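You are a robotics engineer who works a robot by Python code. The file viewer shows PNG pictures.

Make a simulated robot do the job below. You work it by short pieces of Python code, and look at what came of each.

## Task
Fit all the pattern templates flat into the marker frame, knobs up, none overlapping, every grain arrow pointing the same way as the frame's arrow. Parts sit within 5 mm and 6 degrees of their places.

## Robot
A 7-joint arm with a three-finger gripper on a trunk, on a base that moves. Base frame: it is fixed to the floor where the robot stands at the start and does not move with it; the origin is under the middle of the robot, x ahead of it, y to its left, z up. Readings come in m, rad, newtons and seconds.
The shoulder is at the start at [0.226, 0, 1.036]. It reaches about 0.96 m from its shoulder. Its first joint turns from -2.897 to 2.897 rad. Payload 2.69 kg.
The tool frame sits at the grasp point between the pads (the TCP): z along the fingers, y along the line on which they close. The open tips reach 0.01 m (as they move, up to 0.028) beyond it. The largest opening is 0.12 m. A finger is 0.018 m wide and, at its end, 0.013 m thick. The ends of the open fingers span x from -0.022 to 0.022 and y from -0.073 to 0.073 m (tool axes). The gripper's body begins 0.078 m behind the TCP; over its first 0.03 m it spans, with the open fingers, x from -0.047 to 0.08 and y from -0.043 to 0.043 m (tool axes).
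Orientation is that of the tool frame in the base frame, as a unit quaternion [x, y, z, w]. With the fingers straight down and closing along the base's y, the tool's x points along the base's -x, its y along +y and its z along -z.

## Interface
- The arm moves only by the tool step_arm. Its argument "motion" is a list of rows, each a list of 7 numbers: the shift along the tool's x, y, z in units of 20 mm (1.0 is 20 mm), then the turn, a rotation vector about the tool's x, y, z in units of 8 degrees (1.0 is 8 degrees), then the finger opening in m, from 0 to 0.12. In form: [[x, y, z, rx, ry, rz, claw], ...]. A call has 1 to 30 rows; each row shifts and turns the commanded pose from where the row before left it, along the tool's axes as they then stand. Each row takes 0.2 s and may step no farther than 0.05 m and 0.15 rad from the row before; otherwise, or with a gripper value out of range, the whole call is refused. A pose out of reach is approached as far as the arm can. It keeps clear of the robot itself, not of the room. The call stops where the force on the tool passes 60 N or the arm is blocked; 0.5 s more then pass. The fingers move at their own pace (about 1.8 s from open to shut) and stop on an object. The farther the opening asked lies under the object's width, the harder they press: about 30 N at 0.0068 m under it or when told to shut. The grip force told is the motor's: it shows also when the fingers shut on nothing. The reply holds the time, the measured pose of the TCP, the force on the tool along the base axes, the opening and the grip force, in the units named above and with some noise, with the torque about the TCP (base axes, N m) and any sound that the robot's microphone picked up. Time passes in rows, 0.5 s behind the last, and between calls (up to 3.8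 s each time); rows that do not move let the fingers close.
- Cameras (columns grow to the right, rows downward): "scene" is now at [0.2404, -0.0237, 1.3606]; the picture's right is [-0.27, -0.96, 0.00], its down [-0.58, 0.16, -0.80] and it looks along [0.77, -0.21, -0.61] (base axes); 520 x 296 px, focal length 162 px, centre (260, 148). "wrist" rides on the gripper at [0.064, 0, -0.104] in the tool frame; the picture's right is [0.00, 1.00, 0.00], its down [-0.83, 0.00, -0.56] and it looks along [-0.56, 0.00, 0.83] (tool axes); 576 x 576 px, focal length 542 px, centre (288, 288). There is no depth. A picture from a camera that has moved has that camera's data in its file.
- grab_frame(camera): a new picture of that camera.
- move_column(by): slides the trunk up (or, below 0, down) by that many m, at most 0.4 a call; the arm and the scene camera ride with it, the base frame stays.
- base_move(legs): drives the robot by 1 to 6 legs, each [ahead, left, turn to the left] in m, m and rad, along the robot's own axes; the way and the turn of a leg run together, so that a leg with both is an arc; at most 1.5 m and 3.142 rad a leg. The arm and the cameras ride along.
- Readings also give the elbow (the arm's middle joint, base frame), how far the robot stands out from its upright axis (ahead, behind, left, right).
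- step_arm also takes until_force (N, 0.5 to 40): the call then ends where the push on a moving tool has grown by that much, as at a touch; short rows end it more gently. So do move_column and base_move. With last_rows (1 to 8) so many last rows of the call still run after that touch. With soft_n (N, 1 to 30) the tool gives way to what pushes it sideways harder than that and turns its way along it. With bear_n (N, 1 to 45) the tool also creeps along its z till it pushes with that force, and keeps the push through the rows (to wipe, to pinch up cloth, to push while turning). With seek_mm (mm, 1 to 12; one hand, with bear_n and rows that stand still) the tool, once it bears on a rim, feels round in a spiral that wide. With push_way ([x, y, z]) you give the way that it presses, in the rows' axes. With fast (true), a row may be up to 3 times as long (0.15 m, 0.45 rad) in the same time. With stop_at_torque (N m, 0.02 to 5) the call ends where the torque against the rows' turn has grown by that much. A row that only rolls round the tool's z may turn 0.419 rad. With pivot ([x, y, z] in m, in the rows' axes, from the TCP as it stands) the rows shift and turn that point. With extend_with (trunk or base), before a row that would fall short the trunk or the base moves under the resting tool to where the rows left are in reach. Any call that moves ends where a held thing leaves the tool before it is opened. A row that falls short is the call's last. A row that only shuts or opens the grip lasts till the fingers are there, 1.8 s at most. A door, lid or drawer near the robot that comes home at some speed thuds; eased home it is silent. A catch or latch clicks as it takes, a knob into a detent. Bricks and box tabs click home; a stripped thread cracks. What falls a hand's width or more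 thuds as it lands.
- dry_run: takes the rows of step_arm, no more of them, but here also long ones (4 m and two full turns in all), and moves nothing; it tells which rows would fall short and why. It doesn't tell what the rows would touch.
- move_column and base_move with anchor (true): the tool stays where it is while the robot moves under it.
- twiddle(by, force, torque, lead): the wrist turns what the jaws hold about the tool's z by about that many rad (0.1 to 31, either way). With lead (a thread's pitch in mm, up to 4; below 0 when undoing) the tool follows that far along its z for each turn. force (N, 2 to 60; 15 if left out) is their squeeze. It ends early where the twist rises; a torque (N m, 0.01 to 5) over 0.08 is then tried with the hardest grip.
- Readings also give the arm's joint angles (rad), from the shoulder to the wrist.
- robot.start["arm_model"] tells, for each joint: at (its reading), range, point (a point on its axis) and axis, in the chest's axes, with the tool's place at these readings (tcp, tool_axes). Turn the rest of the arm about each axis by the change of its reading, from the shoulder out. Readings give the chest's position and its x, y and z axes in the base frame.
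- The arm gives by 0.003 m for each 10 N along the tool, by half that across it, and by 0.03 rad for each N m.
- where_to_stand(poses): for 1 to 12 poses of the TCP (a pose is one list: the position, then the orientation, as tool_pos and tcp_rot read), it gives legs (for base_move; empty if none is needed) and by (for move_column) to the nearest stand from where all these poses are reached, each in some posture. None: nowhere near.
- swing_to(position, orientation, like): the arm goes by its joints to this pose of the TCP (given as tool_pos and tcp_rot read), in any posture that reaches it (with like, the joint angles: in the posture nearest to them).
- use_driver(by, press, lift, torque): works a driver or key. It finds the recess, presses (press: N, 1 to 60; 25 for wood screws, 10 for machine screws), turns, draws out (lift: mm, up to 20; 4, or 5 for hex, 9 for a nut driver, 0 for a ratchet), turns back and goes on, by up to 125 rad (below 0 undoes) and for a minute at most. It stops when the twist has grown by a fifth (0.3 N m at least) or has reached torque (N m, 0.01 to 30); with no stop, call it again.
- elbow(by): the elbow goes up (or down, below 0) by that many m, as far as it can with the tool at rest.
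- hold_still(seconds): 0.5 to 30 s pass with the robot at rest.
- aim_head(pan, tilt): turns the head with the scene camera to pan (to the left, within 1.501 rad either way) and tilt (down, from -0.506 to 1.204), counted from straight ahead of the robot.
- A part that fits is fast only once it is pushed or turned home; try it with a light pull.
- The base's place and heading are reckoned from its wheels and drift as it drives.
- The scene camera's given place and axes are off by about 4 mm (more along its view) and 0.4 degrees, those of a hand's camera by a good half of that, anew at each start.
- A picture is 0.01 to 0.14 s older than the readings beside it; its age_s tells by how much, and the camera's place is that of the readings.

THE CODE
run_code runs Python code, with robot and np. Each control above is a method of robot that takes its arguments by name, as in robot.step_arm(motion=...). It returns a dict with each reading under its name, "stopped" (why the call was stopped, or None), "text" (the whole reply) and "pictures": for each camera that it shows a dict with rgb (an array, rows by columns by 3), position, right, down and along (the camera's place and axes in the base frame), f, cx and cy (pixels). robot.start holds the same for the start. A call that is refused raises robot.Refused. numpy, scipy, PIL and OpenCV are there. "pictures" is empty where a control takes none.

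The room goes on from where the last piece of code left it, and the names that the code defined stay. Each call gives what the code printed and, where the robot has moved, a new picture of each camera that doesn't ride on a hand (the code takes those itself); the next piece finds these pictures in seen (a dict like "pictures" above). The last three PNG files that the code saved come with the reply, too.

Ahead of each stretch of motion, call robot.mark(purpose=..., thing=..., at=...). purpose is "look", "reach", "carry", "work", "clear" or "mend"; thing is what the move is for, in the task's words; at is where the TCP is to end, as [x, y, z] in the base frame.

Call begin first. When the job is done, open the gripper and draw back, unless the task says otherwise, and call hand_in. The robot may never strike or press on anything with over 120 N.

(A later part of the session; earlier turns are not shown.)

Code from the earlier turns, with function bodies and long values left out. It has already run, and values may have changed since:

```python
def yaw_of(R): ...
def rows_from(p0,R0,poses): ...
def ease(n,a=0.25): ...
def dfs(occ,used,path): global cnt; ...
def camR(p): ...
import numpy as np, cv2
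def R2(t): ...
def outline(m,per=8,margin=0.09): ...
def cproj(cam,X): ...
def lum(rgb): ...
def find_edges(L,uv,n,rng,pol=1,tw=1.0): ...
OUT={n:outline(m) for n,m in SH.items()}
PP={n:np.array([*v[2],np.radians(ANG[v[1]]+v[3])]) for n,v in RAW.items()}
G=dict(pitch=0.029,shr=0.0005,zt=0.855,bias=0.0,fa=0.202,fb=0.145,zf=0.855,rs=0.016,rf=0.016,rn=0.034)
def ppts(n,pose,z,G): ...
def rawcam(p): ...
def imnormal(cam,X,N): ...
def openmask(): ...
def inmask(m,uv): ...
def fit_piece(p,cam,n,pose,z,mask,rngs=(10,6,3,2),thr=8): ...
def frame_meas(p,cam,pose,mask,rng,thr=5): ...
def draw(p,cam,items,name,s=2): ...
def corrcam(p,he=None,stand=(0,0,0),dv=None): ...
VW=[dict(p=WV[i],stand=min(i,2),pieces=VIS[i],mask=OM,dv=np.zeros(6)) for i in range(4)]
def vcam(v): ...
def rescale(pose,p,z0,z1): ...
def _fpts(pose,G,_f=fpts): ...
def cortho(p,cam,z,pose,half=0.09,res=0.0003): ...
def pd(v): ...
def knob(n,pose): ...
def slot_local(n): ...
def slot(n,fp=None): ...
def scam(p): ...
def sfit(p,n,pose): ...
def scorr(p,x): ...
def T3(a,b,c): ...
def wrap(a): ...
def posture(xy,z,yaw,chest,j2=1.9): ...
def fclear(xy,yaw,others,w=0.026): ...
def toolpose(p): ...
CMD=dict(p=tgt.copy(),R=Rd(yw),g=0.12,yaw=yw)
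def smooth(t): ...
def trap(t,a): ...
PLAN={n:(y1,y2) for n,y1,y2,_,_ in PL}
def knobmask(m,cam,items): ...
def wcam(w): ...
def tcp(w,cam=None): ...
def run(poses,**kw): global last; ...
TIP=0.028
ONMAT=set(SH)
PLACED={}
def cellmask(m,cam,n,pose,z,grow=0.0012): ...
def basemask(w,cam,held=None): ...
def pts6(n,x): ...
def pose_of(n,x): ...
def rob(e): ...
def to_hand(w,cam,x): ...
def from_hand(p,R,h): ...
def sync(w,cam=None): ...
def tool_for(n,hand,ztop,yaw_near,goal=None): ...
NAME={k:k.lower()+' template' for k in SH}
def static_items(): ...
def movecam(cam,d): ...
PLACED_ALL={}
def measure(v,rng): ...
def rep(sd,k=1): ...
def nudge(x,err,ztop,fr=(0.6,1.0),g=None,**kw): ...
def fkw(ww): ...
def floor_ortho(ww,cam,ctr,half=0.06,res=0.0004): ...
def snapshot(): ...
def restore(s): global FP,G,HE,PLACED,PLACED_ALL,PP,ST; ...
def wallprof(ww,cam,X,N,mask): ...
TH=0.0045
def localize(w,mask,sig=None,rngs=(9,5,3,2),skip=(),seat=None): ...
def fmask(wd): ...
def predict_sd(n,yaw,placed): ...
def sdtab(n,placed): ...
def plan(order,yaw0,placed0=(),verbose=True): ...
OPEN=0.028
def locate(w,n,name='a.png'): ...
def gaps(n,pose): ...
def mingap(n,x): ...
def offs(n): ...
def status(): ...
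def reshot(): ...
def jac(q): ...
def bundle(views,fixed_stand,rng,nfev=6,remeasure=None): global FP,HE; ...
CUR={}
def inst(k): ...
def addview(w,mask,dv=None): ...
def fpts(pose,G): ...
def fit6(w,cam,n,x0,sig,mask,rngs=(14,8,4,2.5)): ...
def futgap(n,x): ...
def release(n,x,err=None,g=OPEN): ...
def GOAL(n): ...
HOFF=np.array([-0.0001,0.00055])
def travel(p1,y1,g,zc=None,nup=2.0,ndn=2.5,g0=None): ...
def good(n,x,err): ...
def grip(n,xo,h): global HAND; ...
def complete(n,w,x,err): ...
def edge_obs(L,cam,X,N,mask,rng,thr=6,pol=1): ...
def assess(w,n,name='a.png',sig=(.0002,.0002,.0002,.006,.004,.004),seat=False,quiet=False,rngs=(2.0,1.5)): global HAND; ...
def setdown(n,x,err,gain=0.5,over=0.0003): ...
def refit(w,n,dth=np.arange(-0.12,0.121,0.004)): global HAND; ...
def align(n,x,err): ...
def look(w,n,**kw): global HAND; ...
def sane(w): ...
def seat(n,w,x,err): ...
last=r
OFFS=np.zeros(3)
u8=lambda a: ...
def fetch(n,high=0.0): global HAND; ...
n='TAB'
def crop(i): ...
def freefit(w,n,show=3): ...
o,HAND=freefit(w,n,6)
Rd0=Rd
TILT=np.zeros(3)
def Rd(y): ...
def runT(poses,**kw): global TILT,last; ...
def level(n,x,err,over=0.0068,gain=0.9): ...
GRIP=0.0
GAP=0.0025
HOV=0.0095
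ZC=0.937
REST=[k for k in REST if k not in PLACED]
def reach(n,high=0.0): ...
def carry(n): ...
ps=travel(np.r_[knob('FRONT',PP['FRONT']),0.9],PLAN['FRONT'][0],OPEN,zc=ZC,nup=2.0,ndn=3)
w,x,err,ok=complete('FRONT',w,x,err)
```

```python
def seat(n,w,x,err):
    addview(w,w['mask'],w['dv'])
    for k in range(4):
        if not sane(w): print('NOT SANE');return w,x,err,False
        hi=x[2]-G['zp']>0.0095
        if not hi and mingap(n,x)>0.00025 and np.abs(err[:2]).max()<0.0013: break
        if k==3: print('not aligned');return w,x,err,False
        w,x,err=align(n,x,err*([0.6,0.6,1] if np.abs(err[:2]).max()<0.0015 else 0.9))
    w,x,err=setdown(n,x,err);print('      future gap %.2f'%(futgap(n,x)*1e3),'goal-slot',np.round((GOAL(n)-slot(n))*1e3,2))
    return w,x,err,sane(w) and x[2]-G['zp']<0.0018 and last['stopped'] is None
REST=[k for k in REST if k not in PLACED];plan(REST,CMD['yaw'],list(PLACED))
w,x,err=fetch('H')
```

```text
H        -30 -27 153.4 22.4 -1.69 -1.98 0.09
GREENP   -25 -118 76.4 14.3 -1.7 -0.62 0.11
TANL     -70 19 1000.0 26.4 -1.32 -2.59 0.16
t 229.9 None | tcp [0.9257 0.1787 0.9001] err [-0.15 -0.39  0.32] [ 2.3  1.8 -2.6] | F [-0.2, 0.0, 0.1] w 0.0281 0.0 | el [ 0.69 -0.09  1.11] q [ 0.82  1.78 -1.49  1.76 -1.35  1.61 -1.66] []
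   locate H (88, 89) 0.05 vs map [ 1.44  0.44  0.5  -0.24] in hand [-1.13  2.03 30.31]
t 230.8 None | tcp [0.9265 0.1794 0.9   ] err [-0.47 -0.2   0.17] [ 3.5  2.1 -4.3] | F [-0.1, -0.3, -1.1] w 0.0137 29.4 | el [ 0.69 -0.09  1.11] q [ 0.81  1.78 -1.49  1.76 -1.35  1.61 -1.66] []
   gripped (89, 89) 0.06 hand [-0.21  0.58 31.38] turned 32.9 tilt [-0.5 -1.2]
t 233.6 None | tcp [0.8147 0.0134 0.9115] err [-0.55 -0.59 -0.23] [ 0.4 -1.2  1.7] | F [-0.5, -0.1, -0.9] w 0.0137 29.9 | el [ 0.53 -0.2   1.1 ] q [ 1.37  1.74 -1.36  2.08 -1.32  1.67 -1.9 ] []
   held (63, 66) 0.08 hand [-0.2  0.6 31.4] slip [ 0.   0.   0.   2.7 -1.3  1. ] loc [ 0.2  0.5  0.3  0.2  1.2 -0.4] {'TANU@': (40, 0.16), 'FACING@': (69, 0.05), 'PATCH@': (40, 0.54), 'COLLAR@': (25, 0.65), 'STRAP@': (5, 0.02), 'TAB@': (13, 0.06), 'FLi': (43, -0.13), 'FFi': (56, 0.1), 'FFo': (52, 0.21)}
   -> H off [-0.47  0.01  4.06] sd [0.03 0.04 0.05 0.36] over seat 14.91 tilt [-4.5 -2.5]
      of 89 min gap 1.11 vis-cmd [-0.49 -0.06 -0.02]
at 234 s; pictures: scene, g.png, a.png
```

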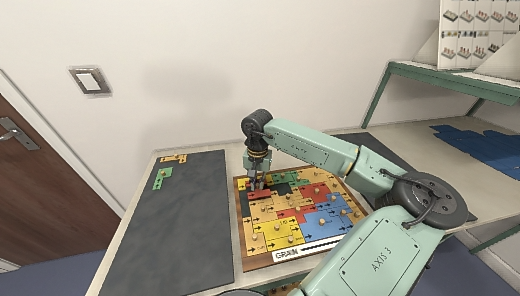

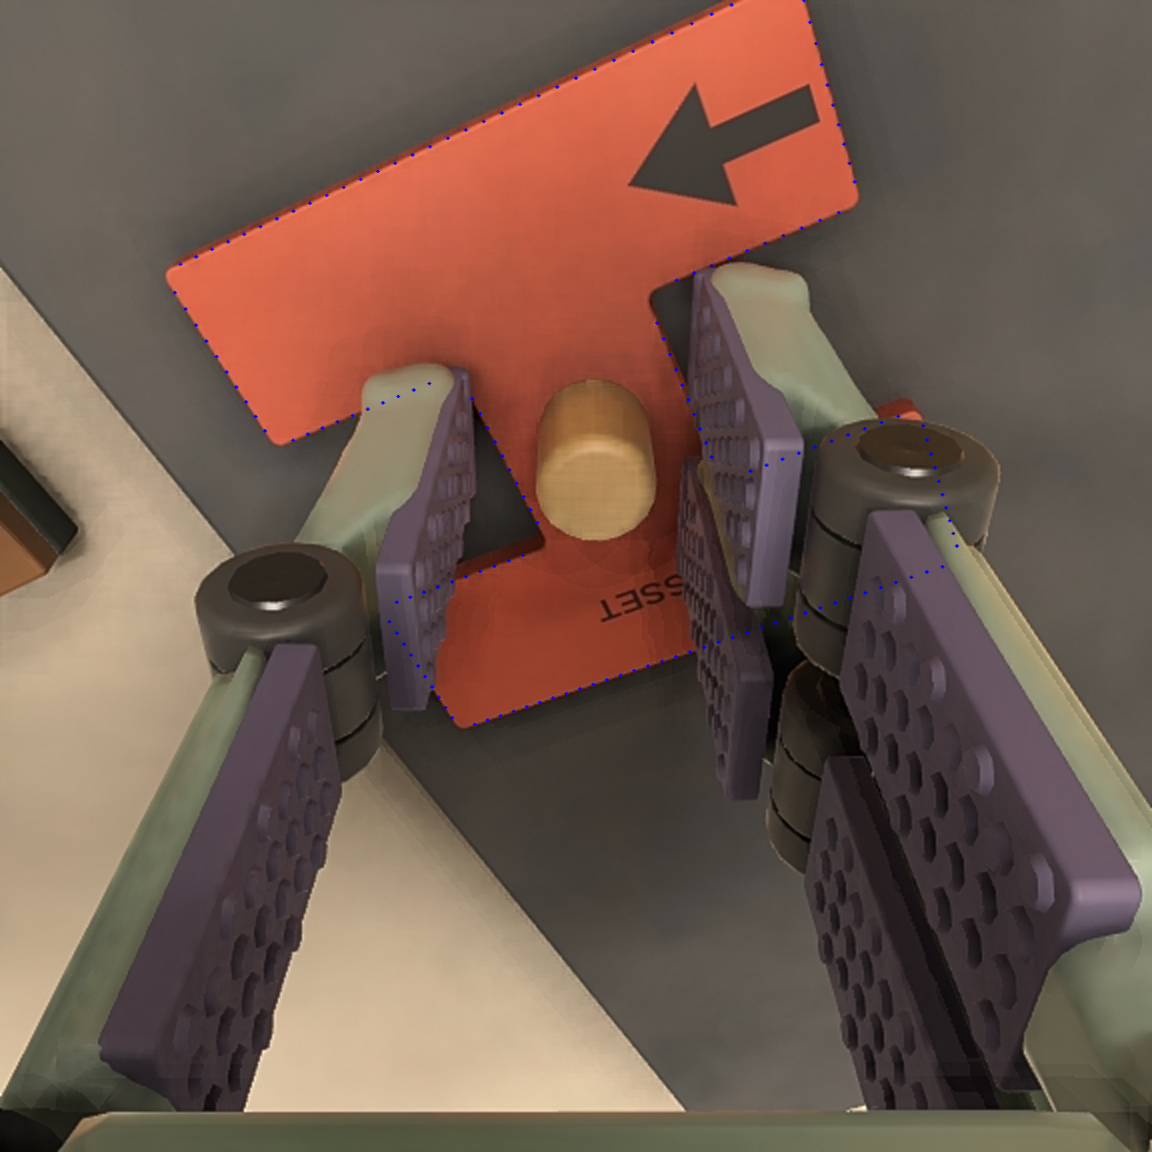

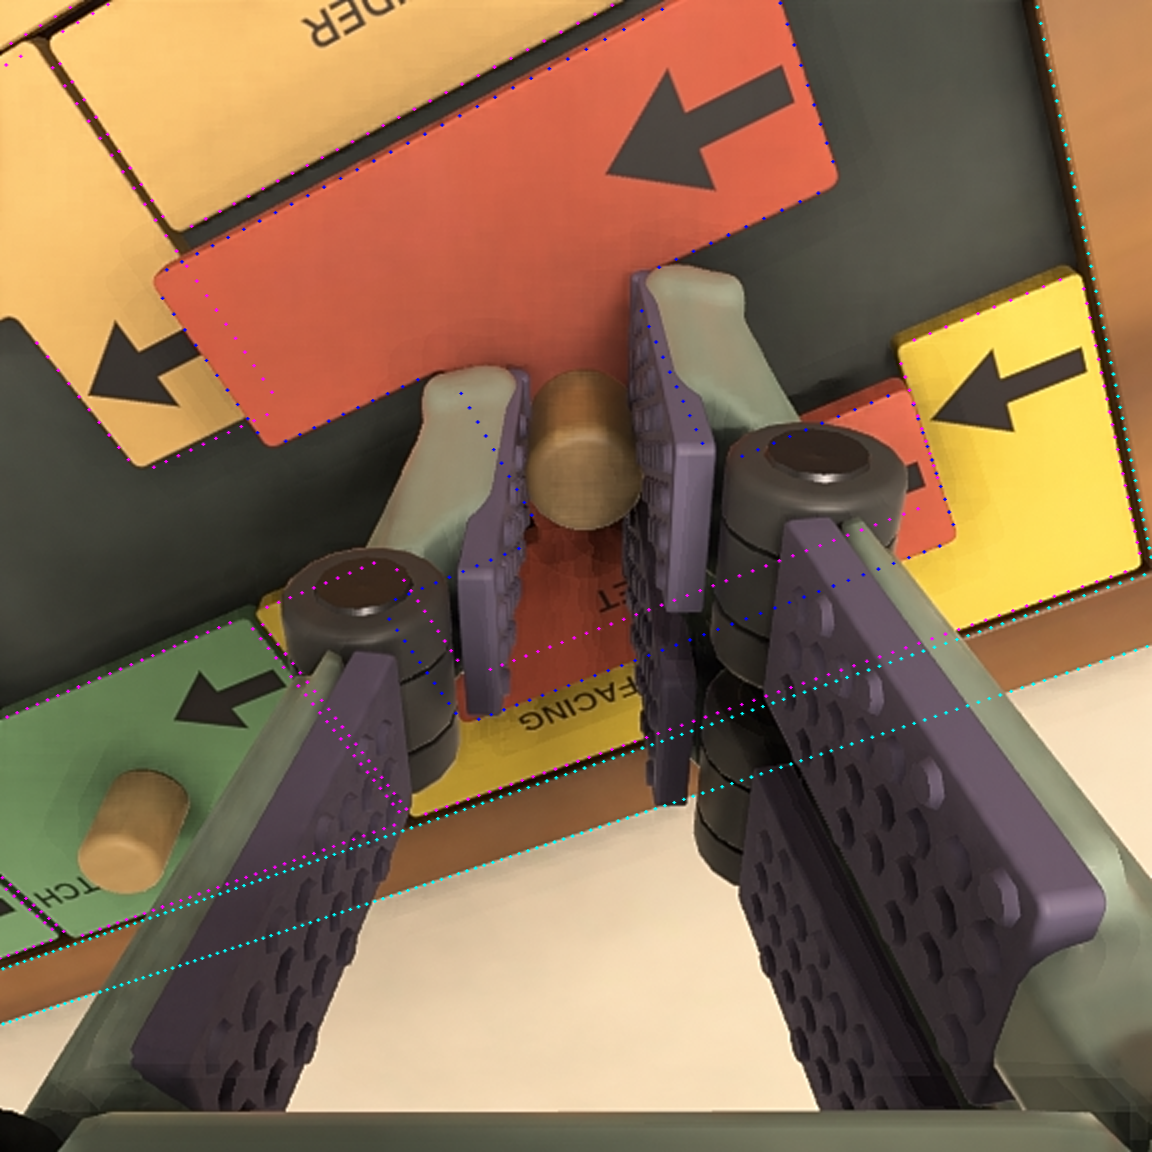

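```python
n='H'
for k in('COLLAR','PATCH','BASE','STRAP'):
    CUR[k]=k+'@2';PLACED_ALL[k+'@2']=PLACED[k].copy()
    for v in VW[53:]: v['pieces']=[(k+'@2' if q==k+'@' else q) for q in v['pieces']]
addview(w,w['mask'],w['dv'])
sd=bundle(VW,2,4,nfev=6,remeasure=len(VW)-53);sd=bundle(VW,2,2,nfev=6,remeasure=len(VW)-53);status()
for v in VW[53:]:
    i=0;res={}
    for mm in v['M']:
        c=len(mm[2]);e=v['E'][i:i+c];i+=c
        if c: res[mm[0]]='%d/%d'%((abs(e)<0.6).sum(),c)
    print(v['p']['r']['time_s'],res)
VW.pop()
x,err=look(w,n);print(sane(w),futgap(n,x),(GOAL(n)-slot(n))*1e3)
```

```text
Traceback (most recent call last):
  File "code118", line 6, in <module>
    sd=bundle(VW,2,4,nfev=6,remeasure=len(VW)-53);sd=bundle(VW,2,2,nfev=6,remeasure=len(VW)-53);status()
  File "code54", line 23, in bundle
    e0=part(x,j,v);e=np.concatenate(e0);E.append(e)
  File "code54", line 15, in part
    X=fpts(x[ng+7:ng+10],g)[0] if k=='F' else ppts(k,x[ik_[k]:ik_[k]+3],g['zp' if '@' in k else 'zt'],g)[0]
                                              ~~~~^^^^^^^^^^^^^^^^^^^^^^^^^^^^^^^^^^^^^^^^^^^^^^^^^^^^^^
  File "code14", line 51, in ppts
    P_,N_=OUT[n];R=R2(pose[2]);X=(P_*G['pitch']-N_*G['shr'])@R.T+pose[:2]
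          ~~~^^^
KeyError: 'PATCH@2'
at 234 s; pictures: none, as the robot has not moved
```

```python
for k in('COLLAR','PATCH','BASE','STRAP'): OUT[k+'@2']=OUT[k]
sd=bundle(VW,2,4,nfev=6,remeasure=len(VW)-53);sd=bundle(VW,2,2,nfev=6,remeasure=len(VW)-53);status()
for v in VW[53:]:
    i=0;res={}
    for mm in v['M']:
        c=len(mm[2]);e=v['E'][i:i+c];i+=c
        if c: res[mm[0]]='%d/%d'%((abs(e)<0.6).sum(),c)
    print(v['p']['r']['time_s'],res)
VW.pop()
x,err=look(w,n);print(sane(w),futgap(n,x),(GOAL(n)-slot(n))*1e3)
```

```text
placed: FLAP(0.0 -0.7 -4) STAY(-0.1 -0.2 2) BLUET(0.2 -0.6 4) BIGBLUE(0.1 -0.8 -3) WING(0.1 -0.0 2) LID(0.1 -0.2 2) CUFF(0.0 0.8 -2) TANU(-0.3 -0.7 2) FACING(0.3 0.3 -2) PATCH(0.7 0.3 6) COLLAR(-0.6 -0.4 13) STRAP(-0.4 -0.5 -0) COVER(0.1 -0.5 3) YOKE(-0.9 -0.4 2) BASE(-0.4 -0.4 5) TAB(-0.7 -0.3 6) FRONT(0.1 0.0 1)
212.5 {'FLAP@': '32/32', 'PATCH@2': '30/30', 'COLLAR@2': '19/19', 'BASE@2': '59/59', 'F': '139/144'}
214.4 {'FLAP@': '26/26', 'PATCH@2': '29/29', 'COLLAR@2': '20/20', 'BASE@2': '59/59', 'TAB@': '61/61', 'F': '145/148'}
218.2 {'H': '55/55', 'FRONT': '118/118'}
223.4 {'FLAP@': '38/38', 'BASE@2': '21/21', 'TAB@': '17/17', 'F': '80/81'}
226.3 {'FLAP@': '47/47', 'BASE@2': '24/24', 'TAB@': '34/34', 'FRONT@': '123/123', 'F': '100/116'}
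229.9 {'H': '55/58'}
233.6 {'TANU@': '40/40', 'FACING@': '69/69', 'PATCH@2': '39/39', 'COLLAR@2': '31/31', 'STRAP@2': '5/5', 'TAB@': '13/13', 'F': '151/151'}
   held (63, 65) 0.07 hand [-0.2  0.6 31.4] slip [-0.   0.   0.  -0.1 -0.4  0.5] loc [0.1 0.5 0.3 0.3 0.7 0.4] {'TANU@': (40, 0.06), 'FACING@': (69, -0.03), 'PATCH@': (39, 0.06), 'COLLAR@': (31, 0.07), 'STRAP@': (5, 0.0), 'TAB@': (13, -0.02), 'FLi': (43, -0.06), 'FFi': (56, 0.12), 'FFo': (52, 0.14)}
   -> H off [-0.49 -0.01  4.79] sd [0.02 0.03 0.04 0.3 ] over seat 14.90 tilt [-4.9 -2.6]
      of 89 min gap 1.10 vis-cmd [-0.47 -0.07 -0.04]
True 0.0007252542936241583 [-0.001  0.022  2.485]
at 234 s; pictures: a.png
```

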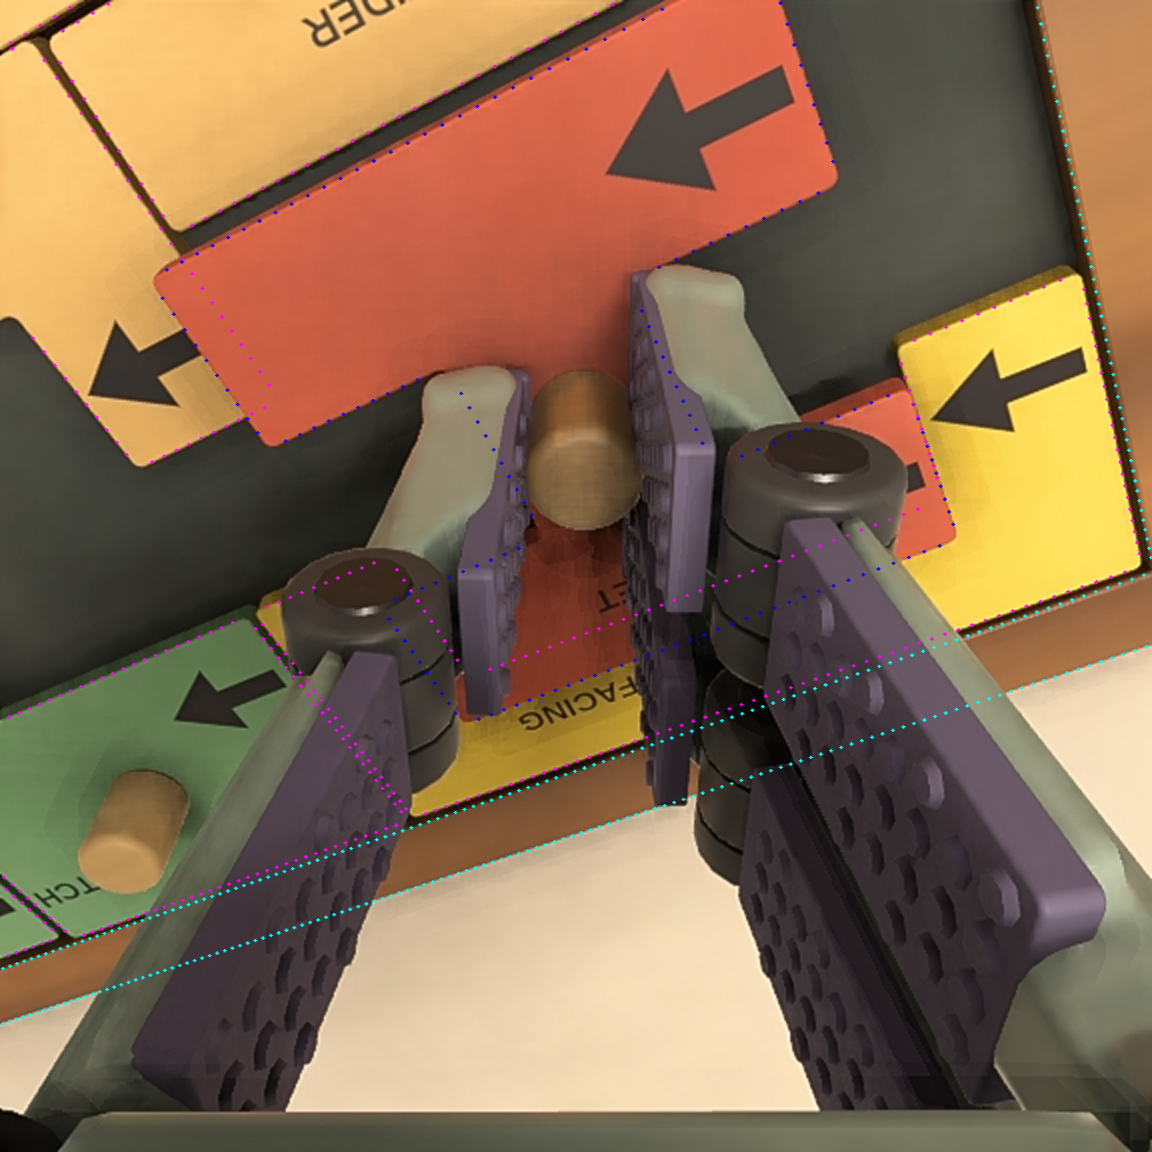

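```python
w,x,err,ok=complete('H',w,x,err); print(ok)
```

```text
t 234.2 None | tcp [0.8149 0.0145 0.9014] err [-0.69  0.56 -2.39] [ 1.6 -0.9  5.3] | F [-0.2, 0.2, -0.7] w 0.0137 30.3 | el [ 0.53 -0.2   1.1 ] q [ 1.37  1.73 -1.38  2.09 -1.34  1.66 -1.9 ] []
   held (70, 70) 0.05 hand [-0.2  0.7 31.4] slip [-0.   0.   0.   0.2  0.7 -0.8] loc [-0.1 -0.3  1.3 -0.9  0.6 -0.4] {'TANU@': (43, 0.08), 'FACING@': (70, -0.0), 'PATCH@': (35, 0.08), 'COLLAR@': (31, 0.05), 'STRAP@': (4, -0.18), 'TAB@': (8, 0.03), 'FLi': (31, -0.18), 'FFi': (50, 0.07), 'FFo': (50, 0.14)}
   -> H off [-0.61  0.26  5.2 ] sd [0.02 0.03 0.04 0.32] over seat 5.92 tilt [-4.2 -3.1]
      of 89 min gap 0.95 vis-cmd [-0.82  0.17 -1.12]
t 235.2 None | tcp [0.8143 0.0123 0.8987] err [-1.35 -1.56  0.53] [ 1.6 -0.9 -0.1] | F [-0.1, -0.9, -0.8] w 0.0137 29.9 | el [ 0.53 -0.2   1.1 ] q [ 1.37  1.72 -1.39  2.09 -1.35  1.65 -1.89] []
   held (79, 79) 0.05 hand [-0.2  0.7 31.4] slip [ 0.   0.  -0.1  0.5  1.1 -0.2] loc [ 1.   0.9 -0.1 -0.8  1.2 -1.3] {'TANU@': (42, 0.09), 'FACING@': (68, -0.17), 'PATCH@': (31, 0.09), 'COLLAR@': (33, -0.01), 'STRAP@': (3, 0.08), 'TAB@': (8, -0.05), 'FLi': (21, -0.06), 'FFi': (49, 0.07), 'FFo': (50, 0.15)}
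   -> H off [-0.21 -0.89 -3.29] sd [0.02 0.03 0.04 0.34] over seat 1.75 tilt [-3.  -2.7]
      of 89 min gap 0.24 vis-cmd [-0.53 -0.86  0.38]
      future gap 0.61 goal-slot [-0.    0.02  2.48]
False
at 235 s; pictures: scene, a.png
```

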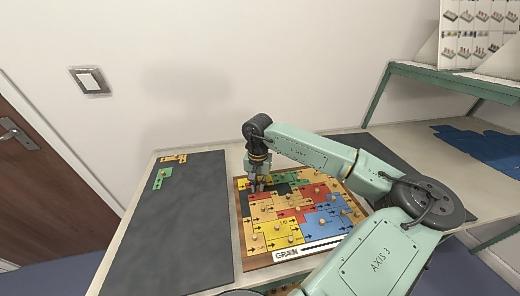

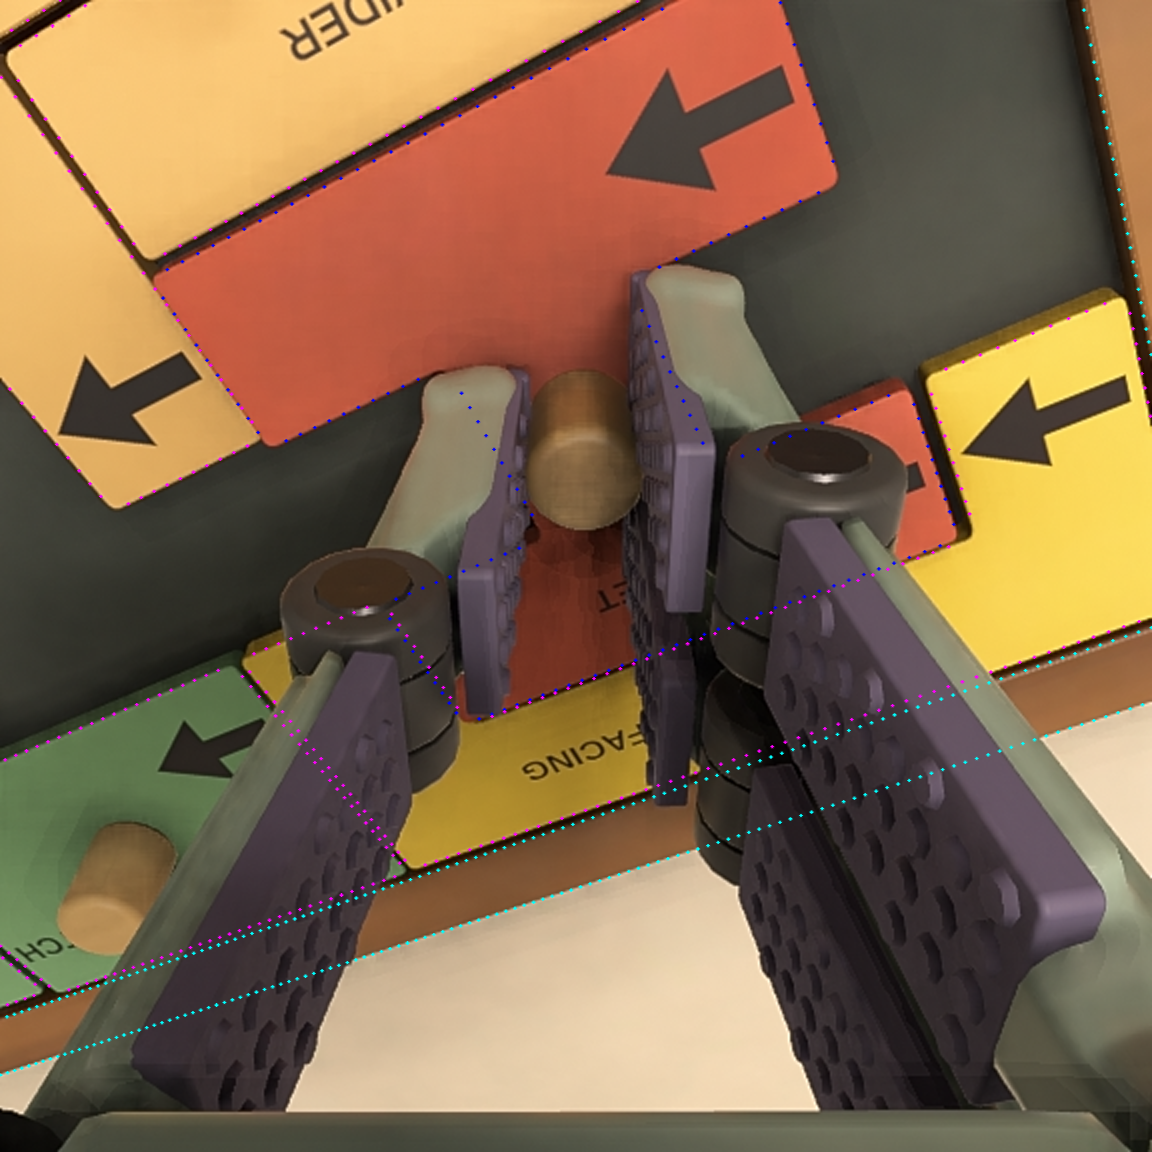

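```python
w=release('H',x,err*[0.5,0.6,0.3])
for k in('GREENP','TANL'):
    g_,real=gaps(k,GOAL(k));print(k,'min gap at goal %.2f'%(g_.min()*1e3),(GOAL(k)-slot(k))*1e3)
```

```text
t 235.9 None | tcp [0.8157 0.0135 0.8968] err [-0.1  -0.89  0.05] [ 2.6 -0.9 -2.9] | F [0.2, -0.4, 0.7] w 0.0273 0.1 | el [ 0.53 -0.2   1.1 ] q [ 1.37  1.72 -1.39  2.1  -1.35  1.65 -1.89] []
   released: change [-0.2  -0.61  2.17] dv [-0.5 -0.3 -0.2 -1.4  1.2  0.6] {'TANU@': '38/43', 'FACING@': '49/69', 'PATCH@2': '32/32', 'COLLAR@2': '39/39', 'TAB@': '6/6', 'H@': '94/95', 'F': '112/118'}
   placed: FLAP(0.0 -0.7 -4) STAY(-0.1 -0.2 2) BLUET(0.2 -0.6 4) BIGBLUE(0.1 -0.8 -3) WING(0.1 -0.0 2) LID(0.1 -0.2 2) CUFF(-0.0 0.8 -2) TANU(-0.4 -0.7 2) FACING(0.3 0.3 -2) PATCH(0.7 0.3 6) COLLAR(-0.6 -0.4 13) STRAP(-0.4 -0.5 -0) COVER(0.1 -0.5 3) YOKE(-0.9 -0.4 2) BASE(-0.4 -0.4 5) TAB(-0.7 -0.3 6) FRONT(0.1 0.0 1) H(-0.3 -0.9 2)
GREENP min gap at goal 1.00 [-0.1828 -0.4718  0.2836]
TANL min gap at goal 1.27 [-0.1593 -0.5731 -2.3422]
at 236 s; pictures: scene, r.png
```

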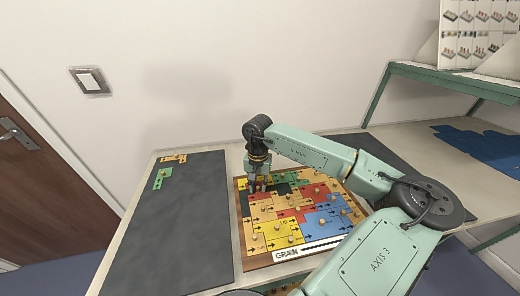

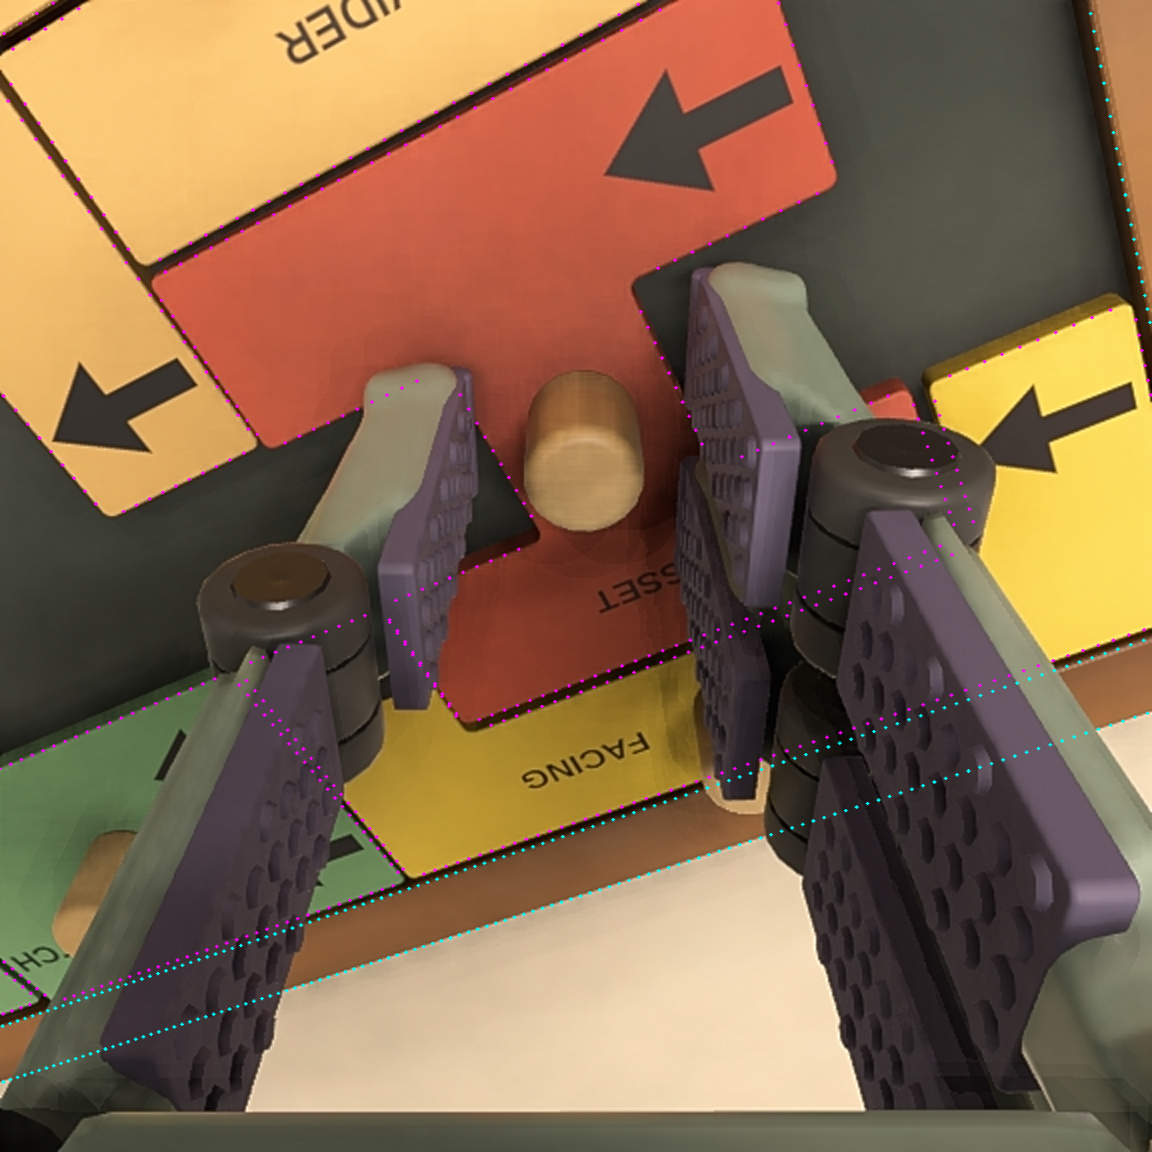

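```python
k='FACING';CUR[k]=k+'@2';PLACED_ALL[k+'@2']=PLACED[k].copy();OUT[k+'@2']=OUT[k]
VW[-1]['pieces']=[(k+'@2' if q==k+'@' else q) for q in VW[-1]['pieces']]
sd=bundle(VW,2,3,nfev=6,remeasure=1);sd=bundle(VW,2,2,nfev=6,remeasure=1);status()
REST=[k for k in REST if k not in PLACED];plan(REST,CMD['yaw'],list(PLACED))
w,x,err=fetch('GREENP')
```

```text
placed: FLAP(0.0 -0.7 -4) STAY(-0.1 -0.2 2) BLUET(0.2 -0.6 4) BIGBLUE(0.1 -0.8 -3) WING(0.1 -0.0 2) LID(0.1 -0.2 2) CUFF(-0.0 0.8 -2) TANU(-0.4 -0.7 2) FACING(0.4 0.1 1) PATCH(0.7 0.3 5) COLLAR(-0.6 -0.4 13) STRAP(-0.4 -0.5 -0) COVER(0.1 -0.5 3) YOKE(-0.9 -0.4 2) BASE(-0.4 -0.4 5) TAB(-0.6 -0.3 6) FRONT(0.1 0.0 1) H(-0.3 -1.0 2)
GREENP   -15 -108 77.6 10.1 -1.88 -0.79 0.11
TANL     -70 19 1000.0 26.4 -1.32 -2.59 0.16
t 239.5 None | tcp [0.9863 0.3654 0.8998] err [-0.98  0.71  0.01] [4.  1.5 1.6] | F [0.2, -0.1, 0.8] w 0.0273 0.1 | el [0.77 0.08 1.11] q [ 0.27  1.77 -1.56  1.3  -1.38  1.63 -1.85] []
   locate GREENP (48, 48) 0.09 vs map [-0.38  1.28 -0.79  1.56] in hand [-0.61  1.14 31.31]
t 240.5 None | tcp [0.9863 0.3656 0.8997] err [-1.06  0.92 -0.08] [4.  1.3 1.7] | F [-0.5, -0.2, 0.0] w 0.0135 29.7 | el [0.77 0.08 1.11] q [ 0.27  1.77 -1.56  1.3  -1.38  1.63 -1.85] ['mean force: [-0.07, 0.16, -0.36]']
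   gripped (54, 54) 0.1 hand [-0.47  0.53 31.39] turned -47.1 tilt [ 0.  -1.2]
t 244.5 None | tcp [ 0.7964 -0.0689  0.9108] err [ 0.08 -0.38 -0.84] [ 1.   2.8 -1.9] | F [0.0, -0.1, -1.3] w 0.0135 30.0 | el [ 0.46 -0.2   1.14] q [ 1.56  1.85 -1.44  2.03 -1.26  1.56 -0.82] []
   held (46, 46) 0.13 hand [-0.3  0.6 31.2] slip [ 0.1  0.1  0.2  0.8  1.3 -1.6] loc [ 0.7 -0.6 -0.4  1.1 -0.4 -0. ] {'FLAP@': (21, 0.02), 'STAY@': (22, 0.01), 'BLUET@': (2, 0.17), 'BIGBLUE@': (23, 0.61), 'TANU@': (22, -0.01), 'FACING@': (24, 0.01), 'PATCH@': (39, 0.05), 'COLLAR@': (81, 0.15), 'STRAP@': (62, 0.23), 'YOKE@': (46, 0.25), 'BASE@': (96, 0.11), 'TAB@': (36, 0.09), 'FRONT@': (37, -0.08), 'H@': (20, 0.06), 'FFi': (27, 0.16)}
   -> GREENP off [ 0.83 -0.64 -1.13] sd [0.03 0.02 0.04 0.17] over seat 13.78 tilt [0.9 4.8]
      of 54 min gap 0.48 vis-cmd [ 0.83 -0.83 -1.32]
at 245 s; pictures: scene, g.png, a.png
```

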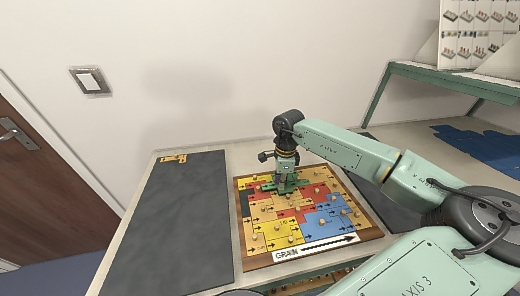

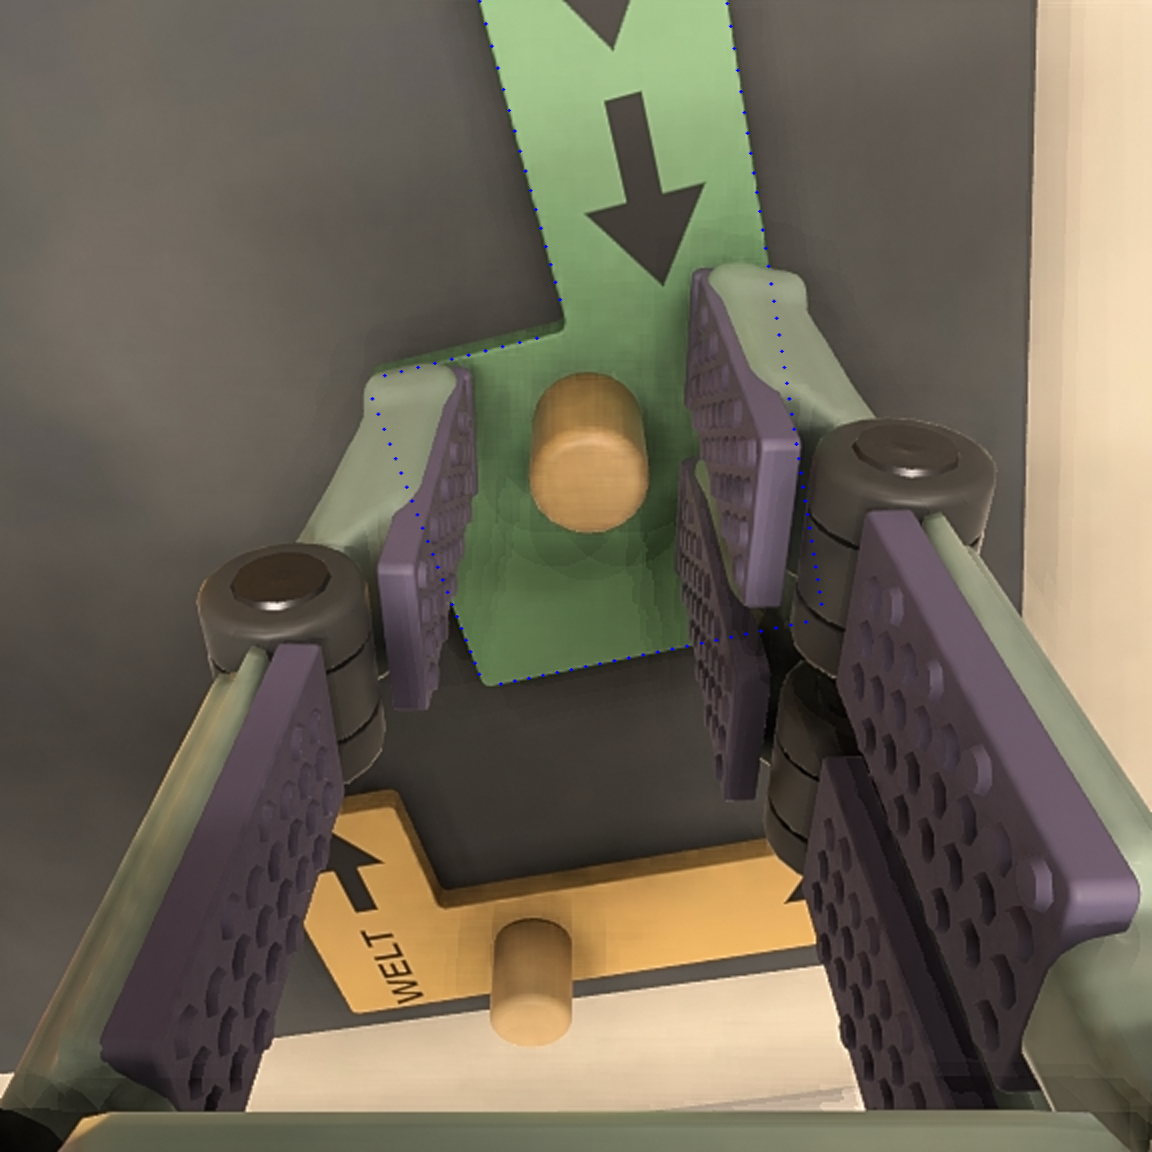

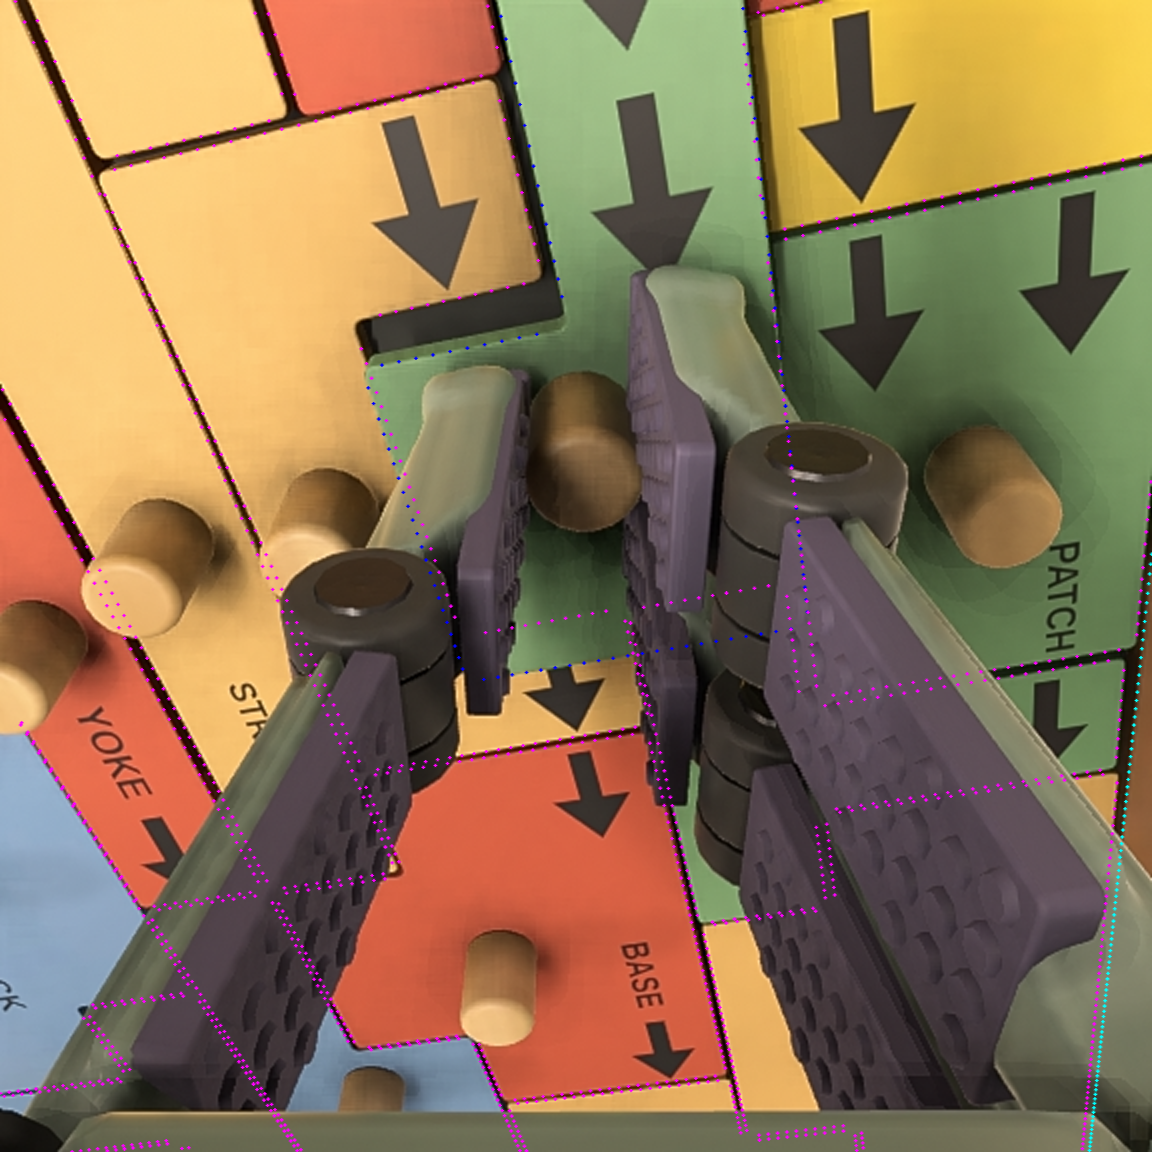

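```python
def sane(w):
    o=w['held'];return o[2]>0.85*o[3] and o[2]>0.7*w['tot'] and w['sdx'][:2].max()<0.0004 and all(abs(v[1])<(0.8 if '@' in k else 1.0) for k,v in w['info'].items() if v[0]>8)
def good(n,x,err): return np.abs(err[:2]).max()<0.0016
w,x,err,ok=complete('GREENP',w,x,err); print(ok)
```

```text
t 245.2 None | tcp [ 0.7968 -0.0692  0.904 ] err [ 0.92 -0.99 -0.91] [ 2.   3.7 -3.2] | F [-0.2, 0.3, -0.6] w 0.0135 29.7 | el [ 0.46 -0.2   1.14] q [ 1.56  1.84 -1.46  2.04 -1.28  1.55 -0.82] []
   held (52, 52) 0.08 hand [-0.3  0.5 31.2] slip [-0.   0.   0.1 -0.5  0.8 -0.5] loc [-0.1 -0.2 -0.3  0.2 -1.1  1.3] {'STAY@': (18, -0.01), 'BIGBLUE@': (19, 0.53), 'TANU@': (22, -0.11), 'FACING@': (33, 0.09), 'PATCH@': (34, 0.03), 'COLLAR@': (89, 0.18), 'STRAP@': (56, -0.07), 'YOKE@': (42, 0.27), 'BASE@': (75, 0.15), 'TAB@': (39, 0.07), 'FRONT@': (30, -0.1), 'H@': (21, -0.02), 'FFi': (6, 0.16)}
   -> GREENP off [ 0.58 -0.64 -1.61] sd [0.03 0.02 0.04 0.18] over seat 7.17 tilt [1.7 4.5]
      of 56 min gap 0.49 vis-cmd [ 1.03 -1.19 -1.21]
t 246.3 None | tcp [ 0.7964 -0.0676  0.8966] err [ 1.04  0.24 -1.4 ] [ 2.4  1.6 -3.2] | F [0.1, 0.5, -0.1] w 0.0135 29.7 | el [ 0.47 -0.21  1.13] q [ 1.56  1.83 -1.47  2.04 -1.29  1.54 -0.81] []
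   held (56, 56) 0.08 hand [-0.4  0.5 31.2] slip [-0.  -0.1 -0.  -0.8 -0.6  0.6] loc [ 0.2 -0.5  0.7  0.2  0.4  0.9] {'STAY@': (9, 0.01), 'BIGBLUE@': (18, 0.65), 'TANU@': (22, -0.04), 'FACING@': (36, -0.04), 'PATCH@': (31, 0.1), 'COLLAR@': (88, 0.07), 'STRAP@': (54, -0.03), 'YOKE@': (37, 0.27), 'BASE@': (73, 0.03), 'TAB@': (30, 0.15), 'FRONT@': (21, -0.05), 'H@': (28, 0.09)}
   -> GREENP off [ 0.27  0.57 -2.67] sd [0.02 0.02 0.04 0.18] over seat 0.84 tilt [1.6 4.5]
      of 56 min gap 0.41 vis-cmd [ 1.22 -0.27 -0.67]
      future gap 2.00 goal-slot [-0.15 -0.49  0.2 ]
t 247.1 None | tcp [ 0.7964 -0.0677  0.8965] err [ 1.04  0.14 -1.5 ] [ 2.4  1.6 -3.1] | F [-1.0, -0.4, -0.3] w 0.0276 0.1 | el [ 0.47 -0.21  1.13] q [ 1.56  1.83 -1.47  2.04 -1.29  1.54 -0.81] ['mean force: [-0.09, -0.08, -0.08]']
   released: change [ 0.04 -0.17 -1.64] dv [ 0.1 -0.3  0.7 -0.2  0.4  0.9] {'STAY@': '16/16', 'BIGBLUE@': '5/11', 'TANU@': '22/22', 'FACING@2': '35/35', 'PATCH@2': '21/21', 'COLLAR@2': '106/106', 'STRAP@2': '52/54', 'YOKE@': '23/23', 'BASE@2': '98/98', 'TAB@': '47/47', 'FRONT@': '25/25', 'H@': '28/28', 'GREENP@': '48/48'}
   placed: FLAP(0.0 -0.7 -4) STAY(-0.1 -0.2 2) BLUET(0.2 -0.6 4) BIGBLUE(0.1 -0.8 -2) WING(0.1 -0.0 2) LID(0.1 -0.2 2) CUFF(-0.0 0.8 -2) TANU(-0.4 -0.7 2) FACING(0.4 0.1 1) PATCH(0.7 0.3 6) COLLAR(-0.6 -0.4 14) STRAP(-0.2 -0.4 3) COVER(0.1 -0.5 4) YOKE(-0.9 -0.4 3) BASE(-0.4 -0.4 4) TAB(-0.6 -0.4 5) FRONT(0.1 -0.0 1) H(-0.3 -0.9 3) GREENP(0.2 -0.1 -4)
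True
at 247 s; pictures: scene, a.png, r.png
```

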